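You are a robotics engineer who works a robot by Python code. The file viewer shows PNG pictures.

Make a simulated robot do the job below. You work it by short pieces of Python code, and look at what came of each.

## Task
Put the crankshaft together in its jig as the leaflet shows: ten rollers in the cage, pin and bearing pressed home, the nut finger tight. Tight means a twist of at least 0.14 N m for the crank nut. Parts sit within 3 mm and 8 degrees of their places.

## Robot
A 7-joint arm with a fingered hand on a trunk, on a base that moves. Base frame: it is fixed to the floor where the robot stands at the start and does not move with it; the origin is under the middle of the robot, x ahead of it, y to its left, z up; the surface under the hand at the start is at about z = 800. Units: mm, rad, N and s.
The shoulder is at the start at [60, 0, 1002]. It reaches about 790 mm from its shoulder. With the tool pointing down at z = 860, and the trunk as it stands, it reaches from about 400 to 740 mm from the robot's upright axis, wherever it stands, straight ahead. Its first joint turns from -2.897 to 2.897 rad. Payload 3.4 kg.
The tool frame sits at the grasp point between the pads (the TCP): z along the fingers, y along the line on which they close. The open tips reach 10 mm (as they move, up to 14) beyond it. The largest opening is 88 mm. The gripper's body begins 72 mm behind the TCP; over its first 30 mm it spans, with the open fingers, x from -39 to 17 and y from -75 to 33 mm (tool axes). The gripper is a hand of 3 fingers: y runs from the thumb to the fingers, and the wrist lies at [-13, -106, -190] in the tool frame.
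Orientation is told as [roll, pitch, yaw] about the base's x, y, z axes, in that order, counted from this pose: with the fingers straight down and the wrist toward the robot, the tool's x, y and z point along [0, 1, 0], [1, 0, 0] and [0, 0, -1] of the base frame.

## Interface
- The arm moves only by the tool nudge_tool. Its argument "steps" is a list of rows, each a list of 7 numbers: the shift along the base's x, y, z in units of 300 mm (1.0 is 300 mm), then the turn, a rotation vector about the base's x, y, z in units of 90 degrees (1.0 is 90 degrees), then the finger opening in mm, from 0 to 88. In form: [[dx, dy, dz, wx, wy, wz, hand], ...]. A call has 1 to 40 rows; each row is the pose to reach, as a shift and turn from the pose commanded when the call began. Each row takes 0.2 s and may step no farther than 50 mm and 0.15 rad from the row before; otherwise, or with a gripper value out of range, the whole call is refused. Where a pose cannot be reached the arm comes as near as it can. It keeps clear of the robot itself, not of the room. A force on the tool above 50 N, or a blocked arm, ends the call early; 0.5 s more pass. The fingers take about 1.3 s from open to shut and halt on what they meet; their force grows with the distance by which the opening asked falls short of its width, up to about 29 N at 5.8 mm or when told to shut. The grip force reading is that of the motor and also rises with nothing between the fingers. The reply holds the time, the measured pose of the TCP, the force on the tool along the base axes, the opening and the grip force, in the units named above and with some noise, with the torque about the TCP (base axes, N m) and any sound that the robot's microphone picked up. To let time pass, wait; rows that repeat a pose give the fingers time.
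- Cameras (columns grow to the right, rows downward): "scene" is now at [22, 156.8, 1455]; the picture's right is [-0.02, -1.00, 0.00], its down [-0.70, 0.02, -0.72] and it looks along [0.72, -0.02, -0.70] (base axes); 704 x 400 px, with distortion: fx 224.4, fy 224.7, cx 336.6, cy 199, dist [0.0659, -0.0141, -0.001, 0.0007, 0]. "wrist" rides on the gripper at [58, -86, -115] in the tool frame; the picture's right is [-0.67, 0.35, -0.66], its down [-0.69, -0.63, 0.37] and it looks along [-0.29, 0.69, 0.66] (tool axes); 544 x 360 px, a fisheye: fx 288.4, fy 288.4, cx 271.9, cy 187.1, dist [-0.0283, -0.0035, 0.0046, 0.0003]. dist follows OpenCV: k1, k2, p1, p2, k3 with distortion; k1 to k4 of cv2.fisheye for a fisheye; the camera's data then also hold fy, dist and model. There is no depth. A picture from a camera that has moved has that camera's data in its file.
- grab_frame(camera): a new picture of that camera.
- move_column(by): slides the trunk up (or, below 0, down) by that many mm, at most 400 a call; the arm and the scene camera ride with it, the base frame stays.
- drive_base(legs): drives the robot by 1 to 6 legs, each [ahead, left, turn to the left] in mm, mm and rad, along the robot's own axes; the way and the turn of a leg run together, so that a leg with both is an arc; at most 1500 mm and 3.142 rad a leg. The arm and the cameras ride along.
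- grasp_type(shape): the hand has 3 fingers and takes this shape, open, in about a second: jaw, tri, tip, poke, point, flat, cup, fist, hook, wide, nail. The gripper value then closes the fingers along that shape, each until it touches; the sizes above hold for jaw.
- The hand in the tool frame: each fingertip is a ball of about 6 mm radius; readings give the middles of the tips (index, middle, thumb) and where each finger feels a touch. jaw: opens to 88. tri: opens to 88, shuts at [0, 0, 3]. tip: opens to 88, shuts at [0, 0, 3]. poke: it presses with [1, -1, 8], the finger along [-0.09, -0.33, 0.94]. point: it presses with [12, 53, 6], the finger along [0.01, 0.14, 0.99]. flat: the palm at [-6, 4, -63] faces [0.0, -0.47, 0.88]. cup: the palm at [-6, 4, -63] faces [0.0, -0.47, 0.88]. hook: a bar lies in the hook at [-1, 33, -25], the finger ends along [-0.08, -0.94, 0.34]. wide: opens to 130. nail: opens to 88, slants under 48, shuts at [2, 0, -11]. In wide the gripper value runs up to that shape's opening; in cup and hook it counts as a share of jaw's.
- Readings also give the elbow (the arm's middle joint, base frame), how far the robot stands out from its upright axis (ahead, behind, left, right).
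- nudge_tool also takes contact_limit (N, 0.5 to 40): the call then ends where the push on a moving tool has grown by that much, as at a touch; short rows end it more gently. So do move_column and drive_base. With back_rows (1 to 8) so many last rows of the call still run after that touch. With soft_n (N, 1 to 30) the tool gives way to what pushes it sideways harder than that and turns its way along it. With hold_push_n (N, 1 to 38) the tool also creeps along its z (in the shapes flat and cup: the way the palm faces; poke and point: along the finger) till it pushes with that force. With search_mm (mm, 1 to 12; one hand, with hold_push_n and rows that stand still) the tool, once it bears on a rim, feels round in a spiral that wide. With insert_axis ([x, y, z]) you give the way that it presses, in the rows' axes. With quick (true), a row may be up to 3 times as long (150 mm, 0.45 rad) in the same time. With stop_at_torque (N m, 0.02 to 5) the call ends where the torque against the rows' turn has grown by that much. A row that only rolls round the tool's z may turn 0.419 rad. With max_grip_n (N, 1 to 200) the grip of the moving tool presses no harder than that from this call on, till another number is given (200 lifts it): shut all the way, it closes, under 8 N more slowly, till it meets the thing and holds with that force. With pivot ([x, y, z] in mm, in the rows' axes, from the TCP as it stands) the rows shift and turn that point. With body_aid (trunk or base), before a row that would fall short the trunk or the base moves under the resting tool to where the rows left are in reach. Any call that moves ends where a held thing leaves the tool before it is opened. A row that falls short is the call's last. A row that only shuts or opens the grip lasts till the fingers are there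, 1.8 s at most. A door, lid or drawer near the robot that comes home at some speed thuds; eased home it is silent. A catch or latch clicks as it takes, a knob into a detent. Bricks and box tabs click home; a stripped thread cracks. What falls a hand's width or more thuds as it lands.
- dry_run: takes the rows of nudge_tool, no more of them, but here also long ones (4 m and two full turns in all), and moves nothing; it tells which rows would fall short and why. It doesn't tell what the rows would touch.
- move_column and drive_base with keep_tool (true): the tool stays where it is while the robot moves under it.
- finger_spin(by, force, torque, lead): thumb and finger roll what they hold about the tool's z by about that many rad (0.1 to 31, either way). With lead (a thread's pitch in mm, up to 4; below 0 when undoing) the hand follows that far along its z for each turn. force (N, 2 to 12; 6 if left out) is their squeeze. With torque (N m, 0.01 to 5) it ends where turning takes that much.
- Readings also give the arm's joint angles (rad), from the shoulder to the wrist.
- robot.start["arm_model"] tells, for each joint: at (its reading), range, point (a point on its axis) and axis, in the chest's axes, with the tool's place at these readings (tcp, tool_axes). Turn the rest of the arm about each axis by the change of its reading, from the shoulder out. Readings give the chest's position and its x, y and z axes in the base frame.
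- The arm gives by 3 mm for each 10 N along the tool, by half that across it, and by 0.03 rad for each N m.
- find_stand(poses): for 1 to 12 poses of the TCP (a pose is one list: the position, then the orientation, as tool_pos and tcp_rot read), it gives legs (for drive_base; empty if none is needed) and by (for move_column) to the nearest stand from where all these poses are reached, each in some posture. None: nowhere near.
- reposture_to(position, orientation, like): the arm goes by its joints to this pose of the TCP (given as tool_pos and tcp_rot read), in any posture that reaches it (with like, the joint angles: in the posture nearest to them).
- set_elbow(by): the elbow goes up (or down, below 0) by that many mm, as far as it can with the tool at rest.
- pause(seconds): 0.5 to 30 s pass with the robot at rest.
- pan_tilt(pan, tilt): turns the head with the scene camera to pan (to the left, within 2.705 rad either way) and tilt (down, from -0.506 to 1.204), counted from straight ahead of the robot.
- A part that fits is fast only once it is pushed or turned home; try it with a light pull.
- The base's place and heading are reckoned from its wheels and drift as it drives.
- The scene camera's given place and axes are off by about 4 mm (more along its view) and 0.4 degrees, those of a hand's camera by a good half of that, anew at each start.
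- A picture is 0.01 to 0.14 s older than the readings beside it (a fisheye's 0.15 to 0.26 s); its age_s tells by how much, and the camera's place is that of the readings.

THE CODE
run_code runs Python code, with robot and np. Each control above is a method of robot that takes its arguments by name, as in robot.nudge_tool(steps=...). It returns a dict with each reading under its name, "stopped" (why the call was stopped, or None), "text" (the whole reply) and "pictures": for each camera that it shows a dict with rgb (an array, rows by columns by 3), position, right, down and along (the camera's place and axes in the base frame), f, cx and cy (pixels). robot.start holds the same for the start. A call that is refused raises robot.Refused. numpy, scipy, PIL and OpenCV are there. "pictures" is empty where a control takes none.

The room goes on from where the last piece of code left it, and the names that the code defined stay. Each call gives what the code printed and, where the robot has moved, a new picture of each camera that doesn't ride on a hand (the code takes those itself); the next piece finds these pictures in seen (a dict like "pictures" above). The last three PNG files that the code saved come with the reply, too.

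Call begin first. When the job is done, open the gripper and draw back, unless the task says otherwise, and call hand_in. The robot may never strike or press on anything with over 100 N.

Request:
begin()

```text
The code runs in /workdir/runs/start0.
clock: 0.0
tool_pos: [465.5, 16.9, 1099.3]
tcp_rot: [0.001, 0.0, -0.001]
ft_force: [0.4, 0.0, -0.1]
ft_torque: [0.0, 0.02, 0.02]
finger_gap: 87.5
grip_force: 0.1
shape: jaw
fingertips: [[4.8, 48.6, 1.4], [-9.4, 50.3, 1.8], [-0.5, -50.6, 0.3]]
joint angles: [-0.086, -0.176, -0.066, 1.772, -0.028, 0.901, 0.028]
elbow: [45.5, -4.3, 1266.4]
trunk travel left (down, up): [-475.0, 115.0]
robot x, y, heading: [-2.8, -2.2, -0.003]
stands out: [529.0, 245.0, 237.0, 236.0]
chest position: [-0.6, 0.1, 1001.5]
chest axes: [[1.0, 0.0, 0.0005], [0.0, 1.0, -0.0005], [-0.0005, 0.0005, 1.0]]
head pan, tilt: [-0.024, 0.773]
at 0 s; pictures: scene
```

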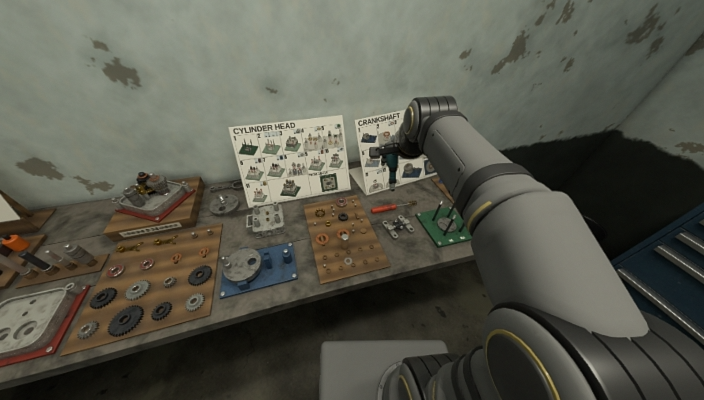

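```python
import numpy as np, cv2
from PIL import Image
print(robot.start.keys())
for k,v in robot.start.items():
    if k not in('pictures','text'): print(k,v)
for k,v in robot.start['pictures'].items():
    print(k,{a:b for a,b in v.items() if a!='rgb'})
r=robot.grab_frame(camera='wrist')
print(r['text'])
p=r['pictures']['wrist']
print({a:b for a,b in p.items() if a!='rgb'})
Image.fromarray(p['rgb']).resize((1088,720),Image.LANCZOS).save('w.png')
s=robot.start['pictures']['scene']['rgb']
Image.fromarray(s[80:330,180:500]).resize((1280,1000),Image.LANCZOS).save('s.png')
print([m for m in dir(robot) if not m.startswith('_')])
```

```text
dict_keys(['stopped', 'text', 'clock', 'tool_pos', 'tcp_rot', 'ft_force', 'ft_torque', 'finger_gap', 'grip_force', 'shape', 'fingertips', 'joint angles', 'elbow', 'trunk travel left (down, up)', 'robot x, y, heading', 'stands out', 'chest position', 'chest axes', 'head pan, tilt', 'pictures', 'arm_model'])
stopped None
clock 0.0
tool_pos [465.5, 16.9, 1099.3]
tcp_rot [0.001, 0.0, -0.001]
ft_force [0.4, 0.0, -0.1]
ft_torque [0.0, 0.02, 0.02]
finger_gap 87.5
grip_force 0.1
shape jaw
fingertips [[4.8, 48.6, 1.4], [-9.4, 50.3, 1.8], [-0.5, -50.6, 0.3]]
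joint angles [-0.086, -0.176, -0.066, 1.772, -0.028, 0.901, 0.028]
elbow [45.5, -4.3, 1266.4]
trunk travel left (down, up) [-475.0, 115.0]
robot x, y, heading [-2.8, -2.2, -0.003]
stands out [529.0, 245.0, 237.0, 236.0]
chest position [-0.6, 0.1, 1001.5]
chest axes [[1.0, 0.0, 0.0005], [0.0, 1.0, -0.0005], [-0.0005, 0.0005, 1.0]]
head pan, tilt [-0.024, 0.773]
arm_model {'at': [-0.08622, -0.1768, -0.06597, 1.77203, -0.02827, 0.90024, 0.02758], 'range': [[-2.86234, 2.86234], [-1.46608, 2.05949], [-2.56563, 2.56563], [0.03491, 2.56563], [-2.86234, 2.86234], [-2.00713, 2.00713], [-3.00197, 3.00197]], 'point': [[60.4, -0.5, -153.2], [60.5, -0.5, 0.3], [46.9, -1.8, 77.2], [48.8, -4.0, 262.7], [149.0, -2.2, 294.4], [360.1, 2.3, 289.0], [402.2, 2.4, 233.1]], 'axis': [[-0.0005, 0.0005, -1.0], [-0.0861, 0.9963, 0.0006], [-0.1747, -0.0157, 0.9845], [-0.0213, 0.9997, 0.0121], [0.9994, 0.0216, -0.0254], [-0.022, 0.9996, -0.0161], [0.6014, 0.0004, -0.7989]], 'slides': [False, False, False, False, False, False, False], 'tcp': [465.9, 15.1, 99.2], 'tool_axes': [[0.0, 1.0, 0.0005], [1.0, 0.0, -0.0005], [-0.0005, 0.0005, -1.0]]}
scene {'position': array([  22. ,  156.8, 1455. ]), 'right': array([-2.370e-02, -9.997e-01,  5.000e-04]), 'down': array([-0.6978,  0.0162, -0.7161]), 'along': array([ 0.7159, -0.0174, -0.698 ]), 'f': 224.4, 'cx': 336.6, 'cy': 199.0, 'fy': 224.7, 'dist': array([ 0.0659, -0.0141, -0.001 ,  0.0007,  0.    ]), 'model': 'radial', 'age_s': 0.041}
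wrist {'position': array([ 379.9,   74.4, 1213.8]), 'right': array([ 0.3486, -0.6683,  0.6572]), 'down': array([-0.6281, -0.687 , -0.3655]), 'along': array([ 0.6957, -0.2854, -0.6593]), 'f': 288.4, 'cx': 271.9, 'cy': 187.1, 'fy': 288.4, 'dist': array([-0.0283, -0.0035,  0.0046,  0.0003]), 'model': 'fisheye', 'age_s': 0.211}
taken
{'position': array([ 379.9,   74.4, 1213.8]), 'right': array([ 0.3486, -0.6683,  0.6572]), 'down': array([-0.6281, -0.687 , -0.3655]), 'along': array([ 0.6957, -0.2854, -0.6593]), 'f': 288.4, 'cx': 271.9, 'cy': 187.1, 'fy': 288.4, 'dist': array([-0.0283, -0.0035,  0.0046,  0.0003]), 'model': 'fisheye', 'age_s': 0.211}
['Refused', 'start']
at 0 s; pictures: w.png, s.png
```

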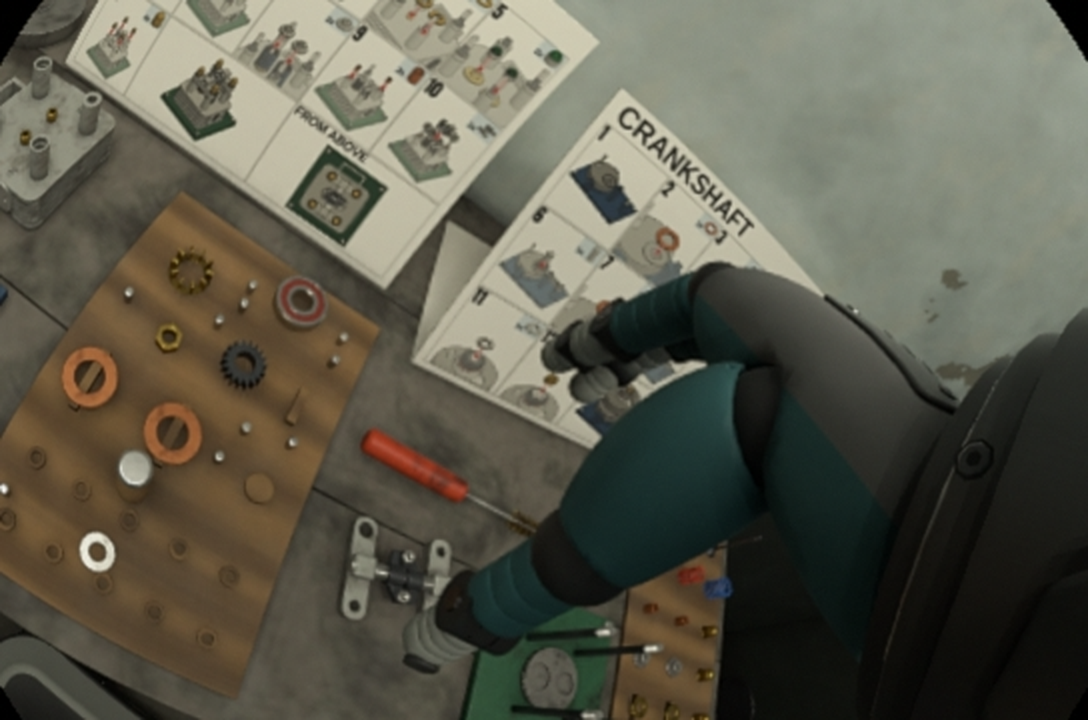

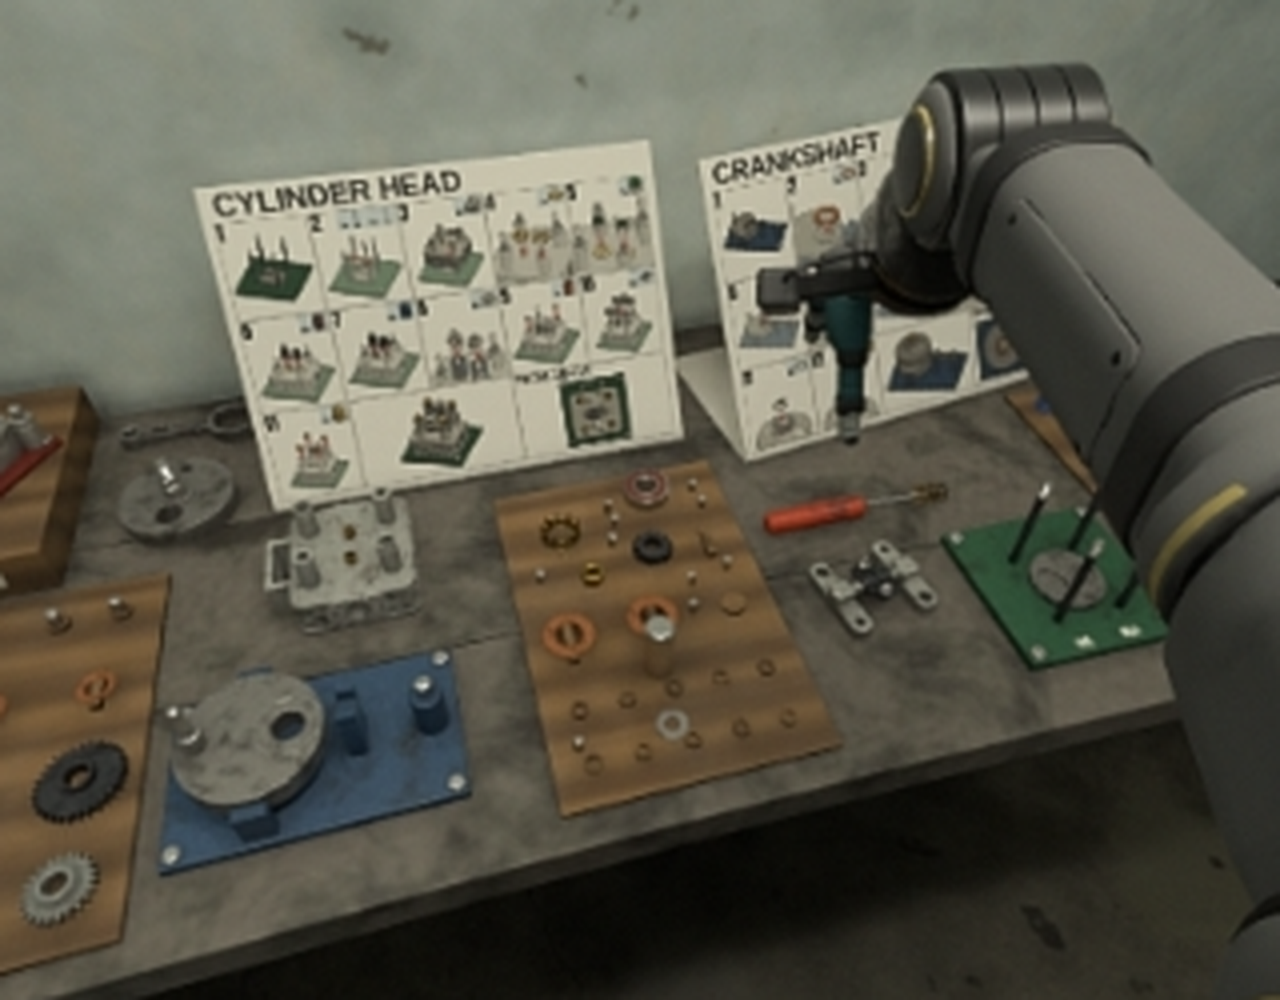

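```python
from scipy.spatial.transform import Rotation as Rot
import time
R0=np.array([[0,1,0],[1,0,0],[0,0,-1.]]).T
def rpy2R(rpy): return Rot.from_euler('xyz',rpy).as_matrix()@R0
def R2rpy(R): return Rot.from_matrix(R@R0.T).as_euler('xyz')
def Kof(p): return np.array([[p['f'],0,p['cx']],[0,p['fy'],p['cy']],[0,0,1.]])
def camR(p): return np.array([p['right'],p['down'],p['along']]).T
def ray(p,uv):
    uv=np.array(uv,float).reshape(-1,1,2)
    if p['model']=='fisheye':
        x=(uv[:,0,0]-p['cx'])/p['f'];y=(uv[:,0,1]-p['cy'])/p['fy']
        td=np.hypot(x,y);t=td.copy();k=p['dist']
        for i in range(20):
            t=td/(1+k[0]*t**2+k[1]*t**4+k[2]*t**6+k[3]*t**8)
        s=np.sin(t)/np.maximum(td,1e-9)
        d=np.c_[x*s,y*s,np.cos(t)]
    else:
        n=cv2.undistortPointsIter(uv,Kof(p),np.array(p['dist']),None,None,(3,50,1e-9)).reshape(-1,2)
        d=np.c_[n,np.ones(len(n))]
    d=d@camR(p).T
    d/=np.linalg.norm(d,axis=1)[:,None]
    return d[0] if len(d)==1 else d
def proj(p,X):
    X=np.array(X,float);sh=X.shape
    c=(X.reshape(-1,3)-p['position'])@camR(p)
    k=p['dist']
    if p['model']=='fisheye':
        r=np.hypot(c[:,0],c[:,1]);t=np.arctan2(r,c[:,2])
        td=t*(1+k[0]*t**2+k[1]*t**4+k[2]*t**6+k[3]*t**8)
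        u=p['cx']+p['f']*td*c[:,0]/np.maximum(r,1e-9);v=p['cy']+p['fy']*td*c[:,1]/np.maximum(r,1e-9)
    else:
        x=c[:,0]/c[:,2];y=c[:,1]/c[:,2];r2=x*x+y*y
        g=1+k[0]*r2+k[1]*r2**2+k[4]*r2**3
        u=p['cx']+p['f']*(x*g+2*k[2]*x*y+k[3]*(r2+2*x*x));v=p['cy']+p['fy']*(y*g+k[2]*(r2+2*y*y)+2*k[3]*x*y)
    return np.stack([u,v],-1).reshape(sh[:-1]+(2,))
def onz(p,uv,z):
    d=ray(p,uv);t=(z-p['position'][2])/d[...,2]
    return p['position']+d*np.array(t)[...,None]
def tri(obs):
    A=np.zeros((3,3));b=np.zeros(3)
    for p,uv in obs:
        d=ray(p,uv);M=np.eye(3)-np.outer(d,d);A+=M;b+=M@p['position']
    X=np.linalg.solve(A,b)
    return X,[np.round(proj(p,X)-np.array(uv),1) for p,uv in obs]
np.set_printoptions(precision=2,suppress=True,linewidth=160)
S0=robot.start['pictures']['scene'];W0=p
def sc(u,v): return (180+(u+.5)/4-.5,80+(v+.5)/4-.5)
def wc(u,v): return ((u+.5)/2-.5,(v+.5)/2-.5)
for n,a,b in [('leaf TL',(699,159),(622,90)),('leaf BL',(748,460),(413,360)),('board far R',(708,461),(380,328)),('board far L',(496,501),(184,193)),('board near R',(843,746),(236,697)),('washer',(672,724),(97,551)),('bearing',(647,487),(302,300)),('pin',(659,627),(135,467))]:
    print(n,tri([(S0,sc(*a)),(W0,wc(*b))]))
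for n,a in [('jig',(160,873)),('jig',(470,795)),('jig',(452,650)),('web2',(178,500)),('rod',(130,436)),('rod',(232,420)),('edge',(0,972)),('edge',(1170,705))]:
    print(n,onz(S0,sc(*a),800))
```

```text
leaf TL (array([ 898.52,   66.93, 1044.38]), [array([-0.7,  0.6]), array([2. , 0.5])])
leaf BL (array([669.87,  22.3 , 844.98]), [array([-0.1, -0. ]), array([0.1, 0.3])])
board far R (array([672.57,  60.67, 841.51]), [array([0.1, 0.1]), array([-0.1, -0.3])])
board far L (array([646.38, 270.8 , 812.8 ]), [array([0.5, 0.7]), array([ 0.4, -1.9])])
board near R (array([379.36, -20.  , 809.15]), [array([-0.2,  0. ]), array([0.3, 0.3])])
washer (array([396.87, 111.49, 815.34]), [array([0.4, 0.1]), array([-0.4, -0.7])])
bearing (array([640.82, 122.21, 837.34]), [array([0.3, 0.2]), array([-0.1, -0.7])])
pin (array([447.66, 120.19, 873.59]), [array([0.5, 0.2]), array([-0.6, -1.3])])
jig [300.7  481.25 800.  ]
jig [350.27 269.11 800.  ]
jig [482.54 298.66 800.  ]
web2 [671.64 593.16 800.  ]
rod [769.72 675.02 800.  ]
rod [794.49 575.54 800.  ]
edge [241.82 560.74 800.  ]
edge [ 418.31 -294.08  800.  ]
at 0 s; pictures: none, as the robot has not moved
```

```python
ST={'pos':np.array(robot.start['tool_pos']),'R':rpy2R(robot.start['tcp_rot']),'g':88.,'last':robot.start}
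def brief(r):
    ks=['stopped','clock','tool_pos','tcp_rot','ft_force','ft_torque','finger_gap','grip_force']
    s=' | '.join(f"{k}={r[k]}" for k in ks if k in r)
    known=set(robot.start.keys())
    ex={k:v for k,v in r.items() if k not in known}
    print(s,ex if ex else '')
def sync(r):
    ST['pos']=np.array(r['tool_pos']);ST['R']=rpy2R(r['tcp_rot']);ST['last']=r
def mkrows(wps,step=40,astep=0.13):
    # wps: list of (pos,R,g)
    rows=[];p0=ST['pos'];Rr=ST['R'];pp,RR,gg=p0,Rr,ST['g']
    for (p,R,g) in wps:
        p=pp if p is None else np.array(p,float);R=RR if R is None else R;g=gg if g is None else g
        rv=Rot.from_matrix(R@RR.T).as_rotvec()
        n=max(1,int(np.ceil(np.linalg.norm(p-pp)/step)),int(np.ceil(np.linalg.norm(rv)/astep)))
        for i in range(1,n+1):
            pi=pp+(p-pp)*i/n;Ri=Rot.from_rotvec(rv*i/n).as_matrix()@RR
            rows.append(list((pi-p0)/300)+list(Rot.from_matrix(Ri@Rr.T).as_rotvec()/(np.pi/2))+[float(g)])
        pp,RR,gg=p,R,g
    return rows,pp,RR,gg
def path(wps,step=40,astep=0.13,hold=0,quiet=False,**kw):
    rows,p,R,g=mkrows(wps,step,astep)
    rows+= [rows[-1]]*hold
    r=robot.nudge_tool(steps=[[float(x) for x in q] for q in rows],**kw)
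    ST['g']=g;ST['last']=r
    if r['stopped'] or 'hold_push_n' in kw or 'soft_n' in kw: sync(r)
    else: ST['pos']=p;ST['R']=R
    if not quiet or r['stopped']: brief(r)
    return r
def go(p=None,R=None,g=None,**kw): return path([(p,R,g)],**kw)
def dry(wps):
    rows,p,R,g=mkrows(wps,400,1.0)
    r=robot.dry_run(steps=[[float(x) for x in q] for q in rows]);print(r['text']);return r
def Rz(deg): return Rot.from_euler('z',deg,degrees=True).as_matrix()
def RD(yaw=0,pitch=0,roll=0): return rpy2R(np.radians([roll,pitch,yaw]))
PICS={}
def snap(name,cam='wrist',wait=0):
    if wait: robot.pause(seconds=wait)
    r=robot.grab_frame(camera=cam);p=r['pictures'][cam];p['tool_pos']=np.array(ST['last']['tool_pos']);p['tool_R']=rpy2R(ST['last']['tcp_rot']);PICS[name]=p;return p
def save(p,fn,s=2,box=None):
    im=p['rgb']
    if box: im=im[box[1]:box[3],box[0]:box[2]]
    Image.fromarray(im).resize((int(im.shape[1]*s),int(im.shape[0]*s)),Image.BICUBIC).save(fn)
def rect(p,O,U,V,w,h,s):
    # plane picture: O top-left, U right, V down, size w x h mm, s px/mm
    a=(np.arange(int(w*s))+.5)/s;b=(np.arange(int(h*s))+.5)/s
    X=np.array(O,float)+a[None,:,None]*np.array(U)+b[:,None,None]*np.array(V)
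    uv=proj(p,X).astype(np.float32)
    return cv2.remap(p['rgb'],uv[...,0],uv[...,1],cv2.INTER_CUBIC)
r=go([465,-170,1099])
print(r['text'])
p=snap('a1',wait=0.5);save(p,'w.png')
```

```text
stopped=None | clock=1.7 | tool_pos=[464.7, -172.7, 1099.3] | tcp_rot=[0.001, 0.0, -0.001] | ft_force=[0.6, -0.3, -0.1] | ft_torque=[-0.02, 0.01, 0.02] | finger_gap=87.6 | grip_force=0.1 {"joints allow a turn about the tool's z of": [2.269, -1.222]}
clock: 1.7
tool_pos: [464.7, -172.7, 1099.3]
tcp_rot: [0.001, 0.0, -0.001]
ft_force: [0.6, -0.3, -0.1]
ft_torque: [-0.02, 0.01, 0.02]
finger_gap: 87.6
grip_force: 0.1
shape: jaw
fingertips: [[4.8, 48.6, 1.4], [-9.4, 50.3, 1.8], [-0.5, -50.6, 0.3]]
joint angles: [0.103, 0.026, -0.461, 1.573, 0.4, 1.014, -0.681]
elbow: [97.2, -18.9, 1260.8]
joints allow a turn about the tool's z of: [2.269, -1.222]
trunk travel left (down, up): [-475.0, 115.0]
robot x, y, heading: [-2.8, -2.2, -0.003]
stands out: [529.0, 245.0, 237.0, 237.0]
chest position: [-0.6, -0.1, 1001.5]
chest axes: [[1.0, 0.0, 0.0004], [0.0, 1.0, -0.0003], [-0.0004, 0.0003, 1.0]]
head pan, tilt: [-0.024, 0.773]
at 2 s; pictures: scene, w.png
```

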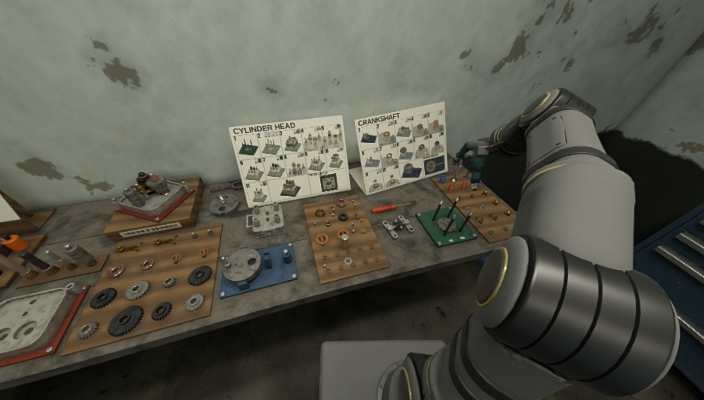

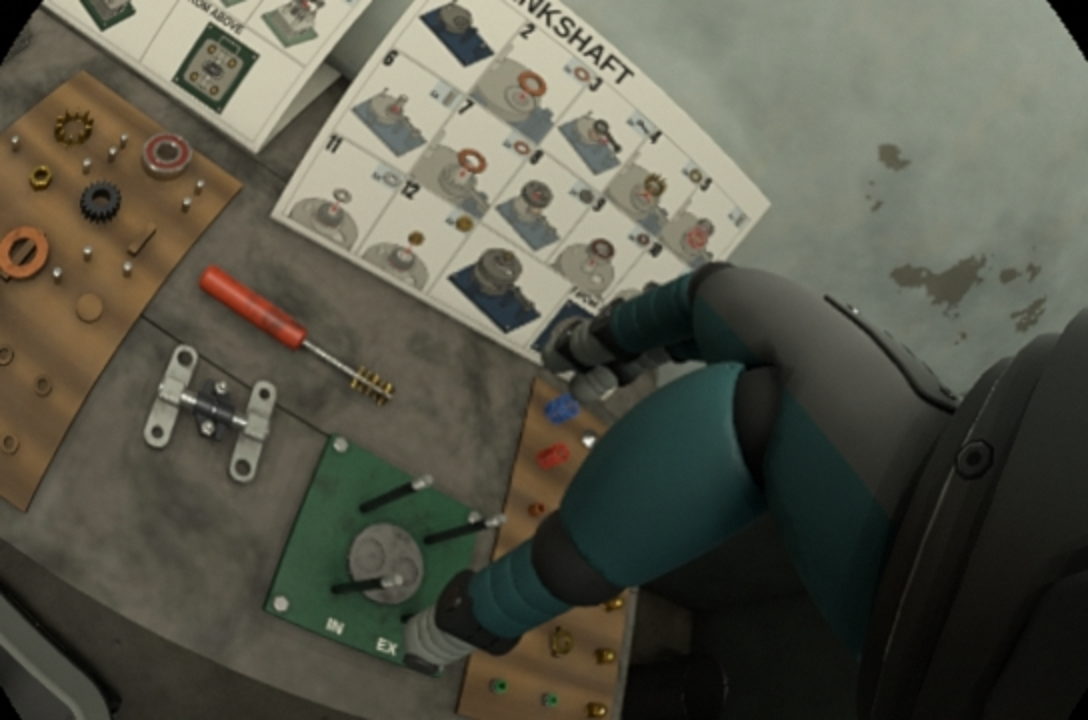

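```python
S1=seen['scene'];A1=PICS['a1']
save(S1,'s.png',8,(340,90,470,200))
print(tri([(W0,wc(413,360)),(A1,wc(271,216))]))
print(tri([(W0,wc(380,328)),(A1,wc(242,186))]))
print(tri([(W0,wc(184,193)),(A1,wc(82,71))]))
print(tri([(W0,wc(236,697)),(A1,wc(25,511))]))
print('2',tri([(W0,wc(667,189)),(A1,wc(527,32))]))
print('3',tri([(W0,wc(721,238)),(A1,wc(596,85))]))
print('6',tri([(W0,wc(539,214)),(A1,wc(389,59))]))
print('11',tri([(W0,wc(479,296)),(A1,wc(333,144))]))
```

```text
(array([703.61,  16.62, 801.16]), [array([-0.3,  0.3]), array([ 0.2, -0.3])])
(array([703.34,  58.7 , 800.71]), [array([-0.3,  0.3]), array([ 0.3, -0.3])])
(array([645.97, 270.18, 807.83]), [array([-0.2,  0.2]), array([ 0.1, -0.2])])
(array([379.26, -20.83, 803.06]), [array([-0. ,  0.1]), array([ 0. , -0.1])])
2 (array([ 861.37,  -23.96, 1025.06]), [array([-0.1,  0.1]), array([ 0.1, -0.1])])
3 (array([ 889.72,  -99.59, 1026.72]), [array([-0.,  0.]), array([0., 0.])])
6 (array([789.62,  35.82, 949.76]), [array([-0.3,  0.3]), array([ 0.2, -0.2])])
11 (array([748.32,  17.79, 874.15]), [array([-0.1,  0.1]), array([ 0., -0.])])
at 2 s; pictures: s.png
```

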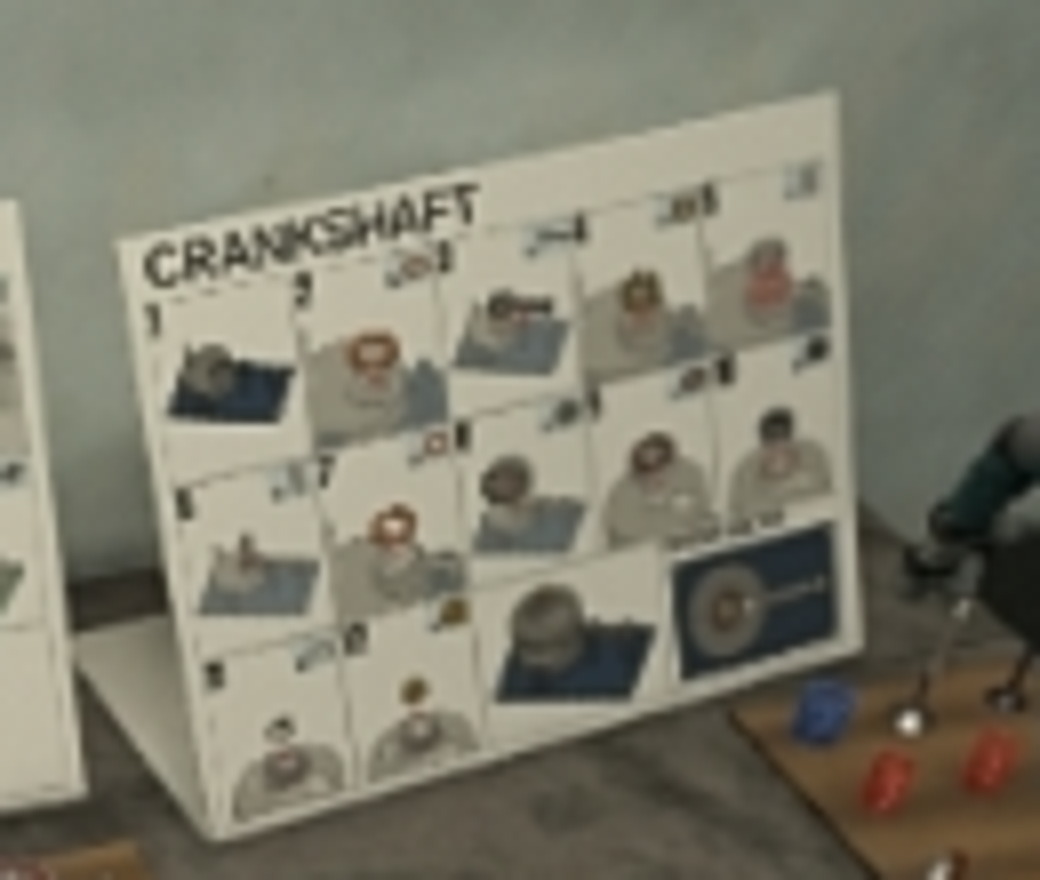

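```python
BL=np.array([703.6,16.6,801.2]);BR=onz(S1,(447.3,170.9),801);print(BR,np.linalg.norm(BR-BL))
U=(BR-BL);U/=np.linalg.norm(U)
P=np.array([[861.37,-23.96,1025.06],[889.72,-99.59,1026.72],[789.62,35.82,949.76],[748.32,17.79,874.15]])
for q in P:
    d=q-BL;d2=d-U*(d@U);print(d@U,np.linalg.norm(d2),d2/np.linalg.norm(d2))
d=P[0]-BL;d-=U*(d@U);Vup=d/np.linalg.norm(d);N=np.cross(U,Vup);print(N)
CAMT=np.array([58,-86,-115.])
def leafpose(u,v,dist,R,px=(190,140)):
    T=BL+U*u+Vup*v
    dtool=rpy2R(robot.start['tcp_rot']).T@ray(W0,px)
    d=R@dtool
    cam=T-d*dist
    tcp=cam-R@CAMT
    cl=min((tcp+R@np.array(q)-BL)@N for q in [(5,55,9),(-15,55,9),(0,-55,9),(-24,62,-50)])
    return tcp,cl,np.degrees(np.arccos(-d@N))
for yaw in(-10,0,10):
  for pitch in (0,-15,-30):
    print(yaw,pitch,leafpose(120,200,210,RD(yaw,pitch)),leafpose(120,60,210,RD(yaw,pitch))[0])
```

```text
[ 869.   -384.11  801.  ] 433.5029767032214
97.58531733711195 259.08857933188625 [0.47 0.19 0.86]
178.3099418851221 259.24043960178045 [0.46 0.19 0.87]
14.986351524115863 172.088150864595 [0.47 0.19 0.86]
15.929252068882755 84.07886731233947 [0.46 0.19 0.87]
[-0.8  -0.33  0.5 ]
-10 0 (array([ 779.16, -109.56, 1016.29]), np.float64(42.53133906931805), np.float64(29.274337145614442)) [ 714.03 -136.38  895.3 ]
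-10 -15 (array([ 770.16, -107.97, 1001.13]), np.float64(48.555655283400206), np.float64(26.079006165342502)) [ 705.03 -134.79  880.14]
-10 -30 (array([ 765.33, -107.12,  984.12]), np.float64(53.126569777049696), np.float64(30.260764181087946)) [ 700.2  -133.94  863.13]
0 0 (array([ 789.43, -119.73, 1016.29]), np.float64(34.54178964278572), np.float64(23.85101346571254)) [ 724.29 -146.55  895.3 ]
0 -15 (array([ 780.28, -119.73, 1001.13]), np.float64(41.16926799630415), np.float64(17.750182976535424)) [ 715.15 -146.55  880.14]
0 -30 (array([ 775.38, -119.73,  984.12]), np.float64(46.31166988018707), np.float64(22.195710475808564)) [ 710.24 -146.55  863.13]
10 0 (array([ 801.3 , -127.97, 1016.29]), np.float64(26.01183375066463), np.float64(19.851914243493354)) [ 736.16 -154.79  895.3 ]
10 -15 (array([ 792.29, -129.55, 1001.13]), np.float64(33.031639215148736), np.float64(9.562473468461915)) [ 727.16 -156.38  880.14]
10 -30 (array([ 787.46, -130.41,  984.12]), np.float64(38.54576535376209), np.float64(15.251285610509193)) [ 722.33 -157.23  863.13]
at 2 s; pictures: none, as the robot has not moved
```

```python
Rl=RD(5,-15)
views=[(330,210),(210,210),(90,210),(90,110),(210,110),(330,110)]
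wp=[(leafpose(u,v,235,Rl)[0],Rl,None) for u,v in views]
for u,v in views: print(leafpose(u,v,235,Rl))
r=dry(wp)
for z in (200,300,400,500):print(onz(S1,[(322,341),(443,340)],z))
```

```text
(array([ 850.16, -319.6 , 1023.48]), np.float64(61.47662992034674), np.float64(13.617046736705461))
(array([ 804.37, -208.67, 1023.53]), np.float64(61.47662992034674), np.float64(13.617046736705461))
(array([ 758.59,  -97.75, 1023.59]), np.float64(61.47662992034667), np.float64(13.617046736705461))
(array([ 712.06, -116.91,  937.17]), np.float64(61.47662992034673), np.float64(13.617046736705461))
(array([ 757.85, -227.83,  937.11]), np.float64(61.476629920346724), np.float64(13.617046736705461))
(array([ 803.64, -338.76,  937.06]), np.float64(61.47662992034662), np.float64(13.617046736705461))
would fall short: row 1, 2, 3, 4, 6, 7 (row 1: the arm is stretched; short by 18.0 mm and 0.017 rad; no clear posture reaches the last pose from here; it does with the base 141.0 mm ahead and -141.0 to the left; with body_aid the robot looks for a place from which the rows are in reach)
fingertips at the last pose, as now bent (base frame): [[851.0, -331.0, 950.0], [853.0, -345.0, 949.0], [756.0, -344.0, 925.0]]
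[[ 336.13  218.92  200.  ]
 [ 332.77 -359.34  200.  ]]
[[ 311.11  213.94  300.  ]
 [ 308.02 -318.24  300.  ]]
[[ 286.08  208.96  400.  ]
 [ 283.26 -277.15  400.  ]]
[[ 261.06  203.98  500.  ]
 [ 258.51 -236.05  500.  ]]
at 2 s; pictures: scene
```

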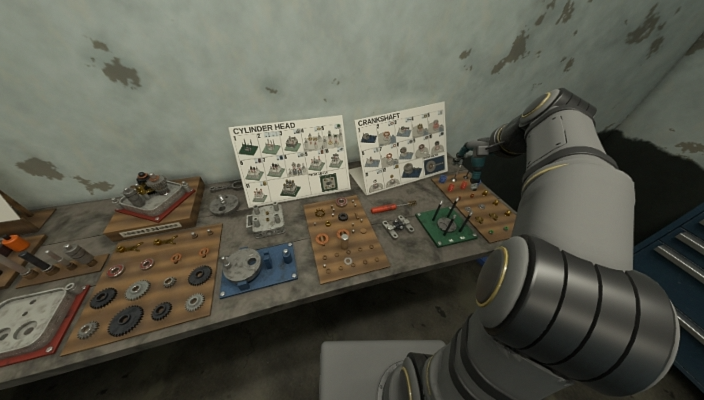

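```python
r=robot.pan_tilt(pan=0.3,tilt=1.2);print(r['pictures'].keys())
p=snap('s2','scene');save(p,'s.png',2)
print({a:b for a,b in p.items() if a!='rgb'})
```

```text
dict_keys([])
{'position': array([  -6.7,  175. , 1424.9]), 'right': array([ 0.29, -0.96,  0.  ]), 'down': array([-0.89, -0.27, -0.36]), 'along': array([ 0.35,  0.11, -0.93]), 'f': 224.4, 'cx': 336.6, 'cy': 199.0, 'fy': 224.7, 'dist': array([ 0.07, -0.01, -0.  ,  0.  ,  0.  ]), 'model': 'radial', 'age_s': 0.028, 'tool_pos': array([ 464.7, -172.7, 1099.3]), 'tool_R': array([[ 0.,  1.,  0.],
       [ 1., -0.,  0.],
       [ 0.,  0., -1.]])}
at 3 s; pictures: scene, s.png
```

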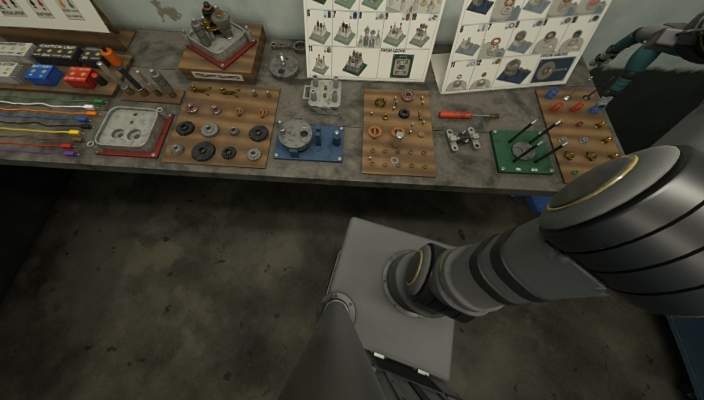

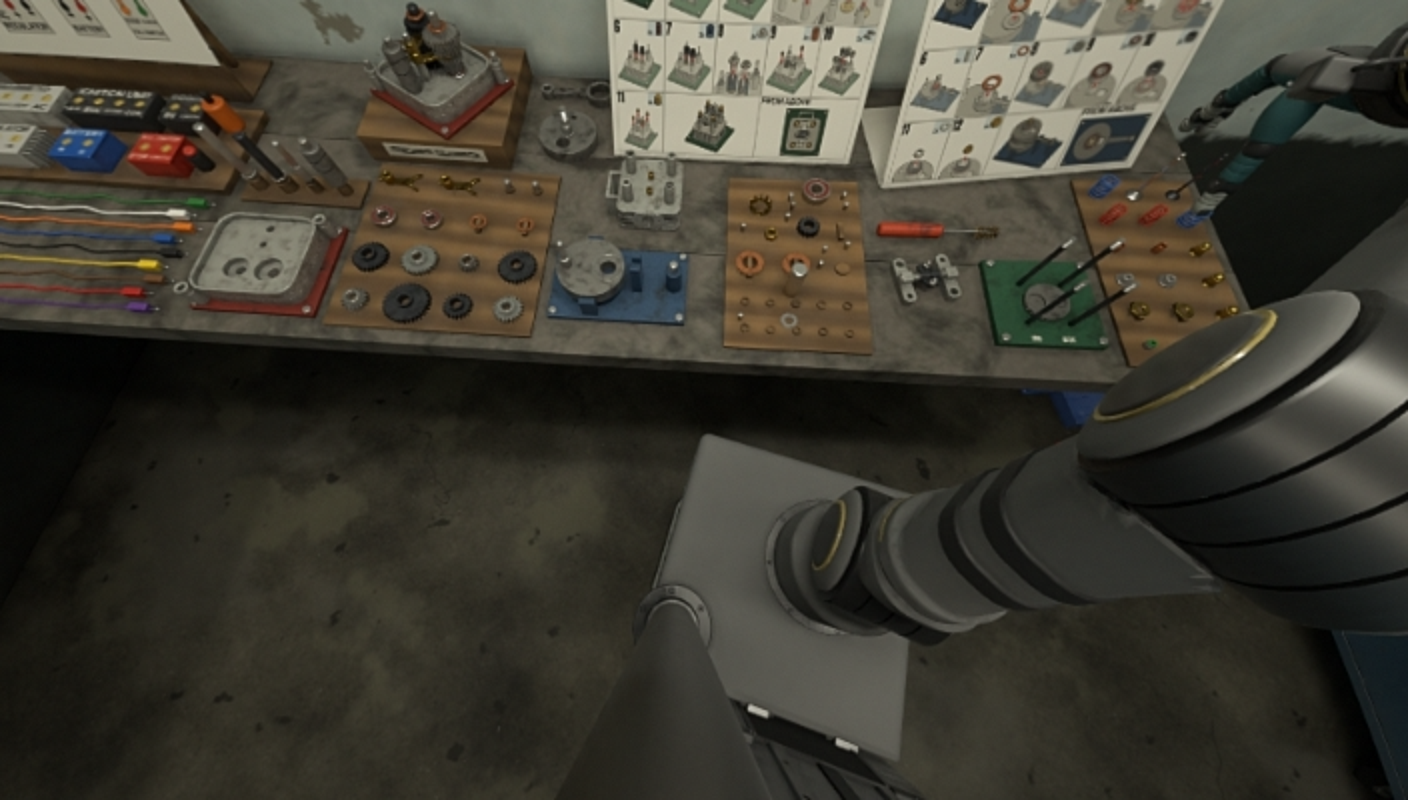

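```python
r=robot.drive_base(legs=[[60,-130,0]]);brief(r);sync(r);print(r['robot x, y, heading'])
Rl=RD(0,-25)
views=[(330,210),(210,210),(90,210),(90,100),(210,100),(330,100)]
wp=[(leafpose(u,v,235,Rl)[0],Rl,None) for u,v in views]
for u,v in views: print(leafpose(u,v,235,Rl))
r=dry(wp)
```

```text
stopped=None | clock=5.1 | tool_pos=[525.6, -298.2, 1098.7] | tcp_rot=[0.001, -0.002, 0.001] | ft_force=[0.0, -0.2, 0.8] | ft_torque=[0.03, 0.01, -0.01] | finger_gap=87.6 | grip_force=0.0 
[61.0, -129.6, 0.004]
(array([ 838.38, -312.61, 1008.45]), np.float64(68.33287719059858), np.float64(19.63491004702883))
(array([ 792.59, -201.69, 1008.5 ]), np.float64(68.33287719059871), np.float64(19.63491004702883))
(array([ 746.81,  -90.76, 1008.56]), np.float64(68.33287719059871), np.float64(19.63491004702883))
(array([ 695.63, -111.84,  913.49]), np.float64(68.33287719059868), np.float64(19.63491004702883))
(array([ 741.42, -222.76,  913.44]), np.float64(68.33287719059862), np.float64(19.63491004702883))
(array([ 787.2 , -333.68,  913.38]), np.float64(68.33287719059857), np.float64(19.63491004702883))
would fall short: row 1 (row 1: the arm is stretched; short by 30.0 mm and 0.035 rad; another posture of the arm reaches the last pose; with body_aid the robot looks for a place from which the rows are in reach)
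fingertips at the last pose, as now bent (base frame): [[833.0, -329.0, 932.0], [835.0, -343.0, 931.0], [743.0, -334.0, 891.0]]
at 5 s; pictures: scene
```

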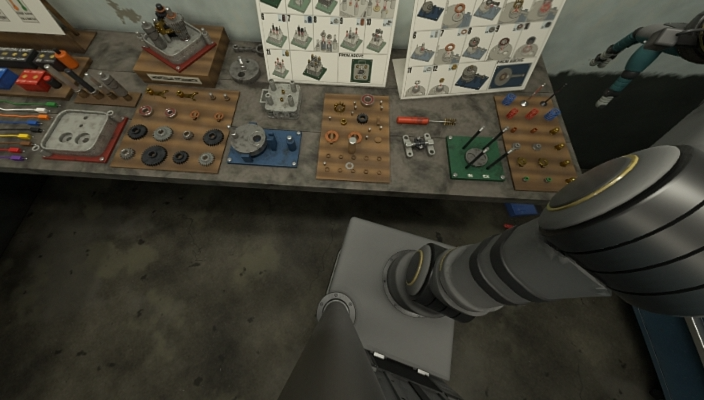

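```python
def leafshot(name,u,v,dist=235,half=(110,75),s=6,R=None):
    R=Rl if R is None else R
    t=leafpose(u,v,dist,R)[0]
    r=go(t,R,hold=2,contact_limit=None) if 0 else go(t,R,hold=2)
    if np.linalg.norm(np.array(r['tool_pos'])-t)>5: sync(r)
    p=snap(name,wait=0.5)
    im=rect(p,BL+U*(u-half[0])+Vup*(v+half[1]),U,-Vup,2*half[0],2*half[1],s)
    Image.fromarray(im).save(name+'.png')
go([680,-120,1050],Rl)
leafshot('L1',90,200);leafshot('L2',210,200);leafshot('L3',330,200)
```

```text
stopped=None | clock=7.8 | tool_pos=[681.9, -124.1, 1050.6] | tcp_rot=[-0.003, -0.439, -0.001] | ft_force=[-0.1, -0.6, -0.2] | ft_torque=[0.0, -0.01, 0.0] | finger_gap=87.8 | grip_force=0.1 {"joints allow a turn about the tool's z of": [0.0, 0.0]}
stopped=None | clock=8.9 | tool_pos=[746.1, -92.5, 999.6] | tcp_rot=[-0.005, -0.436, 0.0] | ft_force=[-0.2, 0.6, 0.4] | ft_torque=[-0.01, -0.03, -0.02] | finger_gap=87.8 | grip_force=0.1 {'mean force': [0.55, 0.0, -0.44], "joints allow a turn about the tool's z of": [0.0, 0.0]}
stopped=None | clock=11.2 | tool_pos=[789.4, -204.7, 999.7] | tcp_rot=[-0.005, -0.438, -0.001] | ft_force=[0.3, -0.5, -0.2] | ft_torque=[0.03, -0.01, -0.03] | finger_gap=87.8 | grip_force=0.1 {'mean force': [0.13, -0.04, 0.12], "joints allow a turn about the tool's z of": [1.222, -0.698]}
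stopped=None | clock=12.8 | tool_pos=[827.6, -298.9, 999.7] | tcp_rot=[-0.003, -0.436, 0.0] | ft_force=[0.3, 0.6, 0.3] | ft_torque=[-0.01, 0.01, 0.03] | finger_gap=87.8 | grip_force=0.1 {'out of reach, approached as far as the arm can': 'row 3 (row 3: the arm is stretched; short by 19.0 mm and 0.0 rad)', "joints allow a turn about the tool's z of": [0.0, 0.0]}
at 13 s; pictures: scene, L1.png, L2.png, L3.png
```

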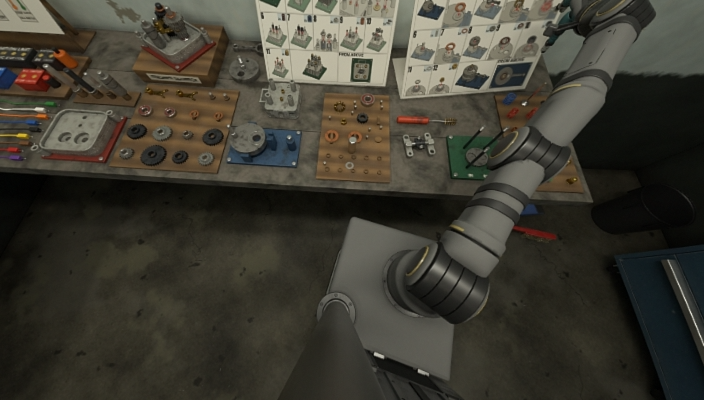

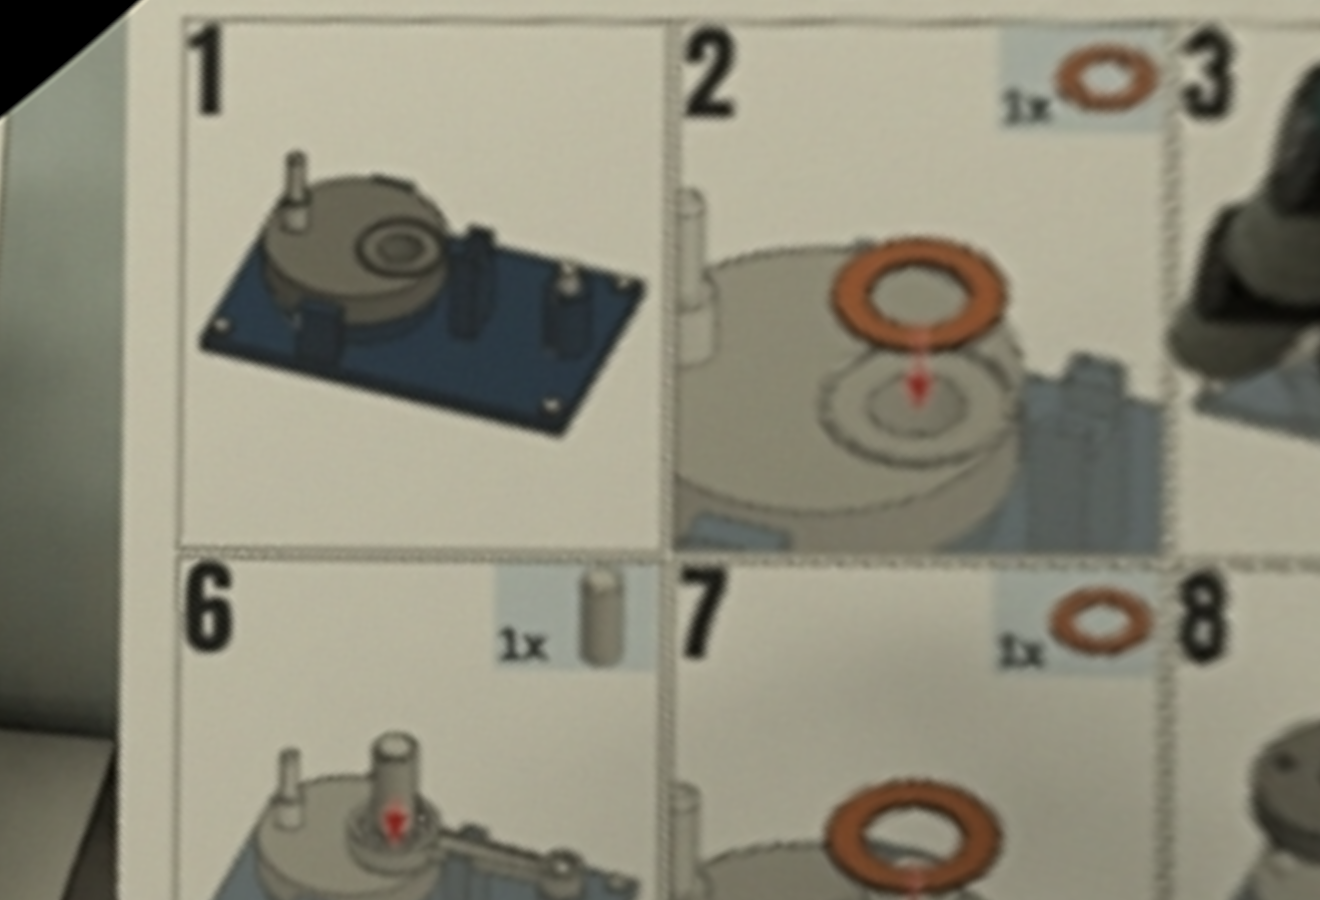

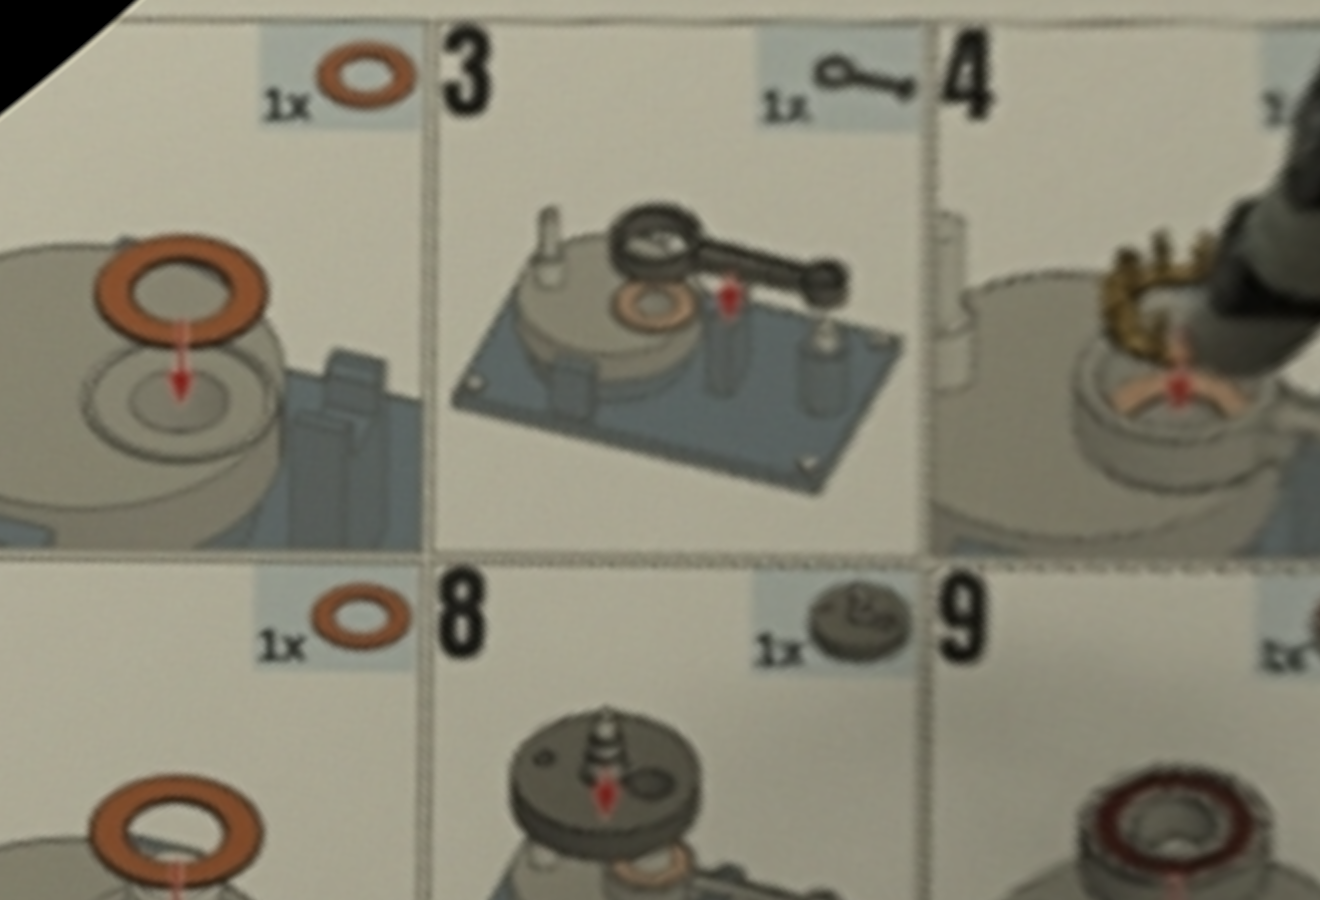

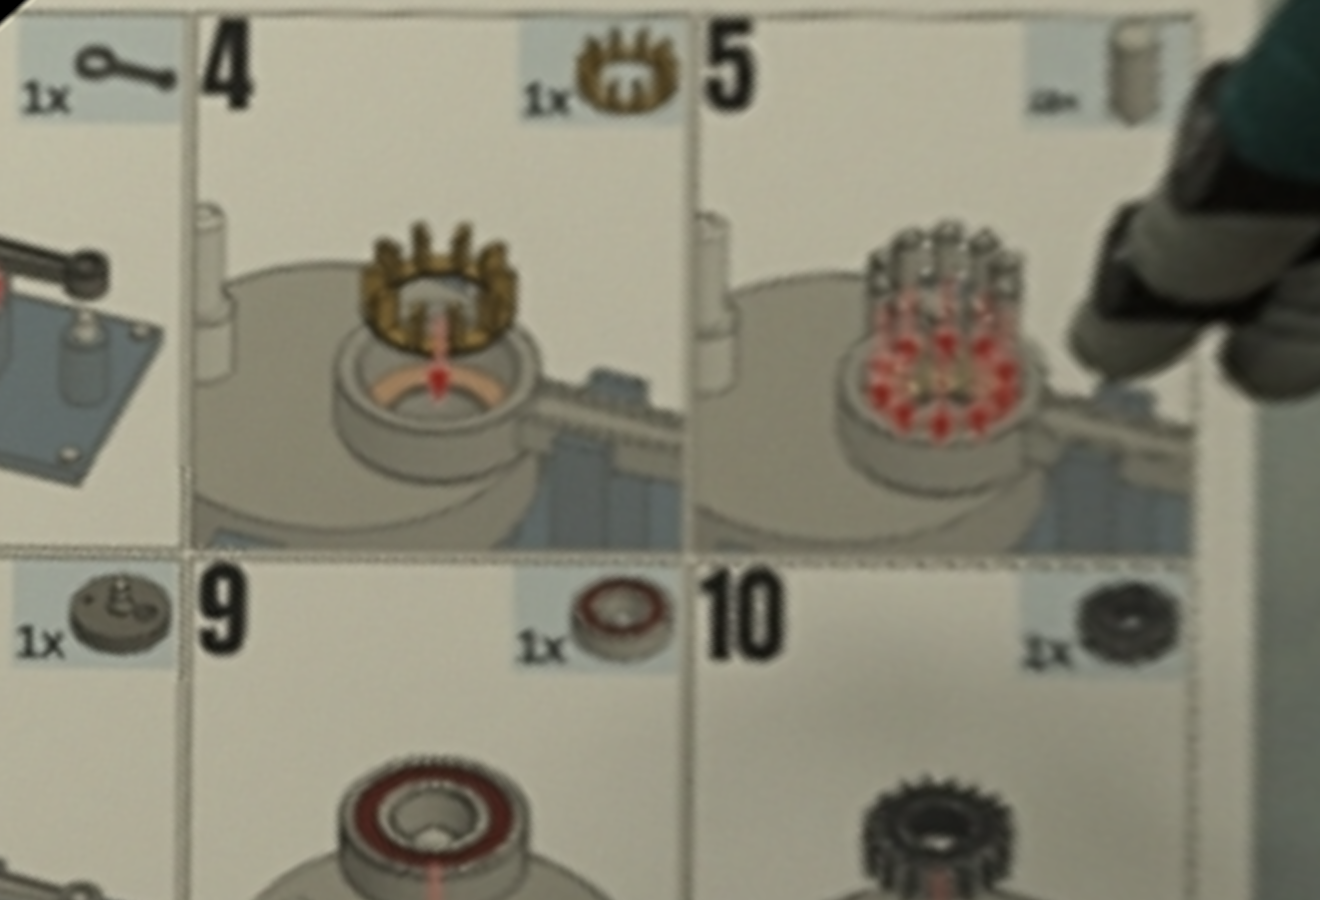

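```python
print(ST['last']['elbow'],ST['last']['joint angles'])
def rectL(p,u,v,half=(110,85),s=5.5):
    return rect(p,BL+U*(u-half[0])+Vup*(v+half[1]),U,-Vup,2*half[0],2*half[1],s)
Rl=RD(0,-15)
for n,u in(('L4',330),('L5',215),('L6',110)):
    t,cl,_=leafpose(u,125,245,Rl);print(t,cl)
    r=go(t,Rl,hold=2);print(r['elbow'])
    if np.linalg.norm(np.array(r['tool_pos'])-t)>5: sync(r)
    p=snap(n,wait=0.5);Image.fromarray(rectL(p,u-10,90)).save(n+'.png')
```

```text
[365.7, -211.8, 1054.7] [0.351, 1.229, 0.133, 0.225, 0.325, 0.682, -0.517]
[ 796.35 -329.17  955.54] 74.50308690774537
stopped=None | clock=14.8 | tool_pos=[796.6, -328.4, 954.3] | tcp_rot=[0.001, -0.267, -0.004] | ft_force=[0.0, -0.3, 0.1] | ft_torque=[-0.02, -0.01, -0.01] | finger_gap=87.8 | grip_force=0.0 {'mean force': [-0.52, -0.05, -0.02], "joints allow a turn about the tool's z of": [0.175, 0.0]}
[358.6, -225.4, 1043.7]
[ 752.47 -222.87  955.6 ] 74.5030869077452
stopped=None | clock=15.9 | tool_pos=[795.4, -318.6, 954.1] | tcp_rot=[0.001, -0.259, -0.001] | ft_force=[0.9, -0.3, 1.1] | ft_torque=[0.02, -0.01, 0.01] | finger_gap=87.8 | grip_force=0.1 {'out of reach, approached as far as the arm can': 'row 1 (row 1: joint 4 at its end (1 is at the shoulder); short by 27.0 mm and 0.0 rad)', "joints allow a turn about the tool's z of": [0.0, 0.0]}
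[363.4, -221.1, 1022.7]
[ 712.41 -125.81  955.64] 74.50308690774519
stopped=None | clock=16.9 | tool_pos=[795.2, -318.5, 954.7] | tcp_rot=[0.001, -0.257, 0.001] | ft_force=[0.6, 0.2, 0.7] | ft_torque=[-0.01, 0.03, 0.02] | finger_gap=87.8 | grip_force=0.0 {'out of reach, approached as far as the arm can': 'row 1 (row 1: joint 4 at its end (1 is at the shoulder); short by 35.0 mm and 0.0 rad)', "joints allow a turn about the tool's z of": [0.0, 0.0]}
[366.2, -219.6, 1020.9]
at 17 s; pictures: scene, L4.png, L5.png, L6.png
```

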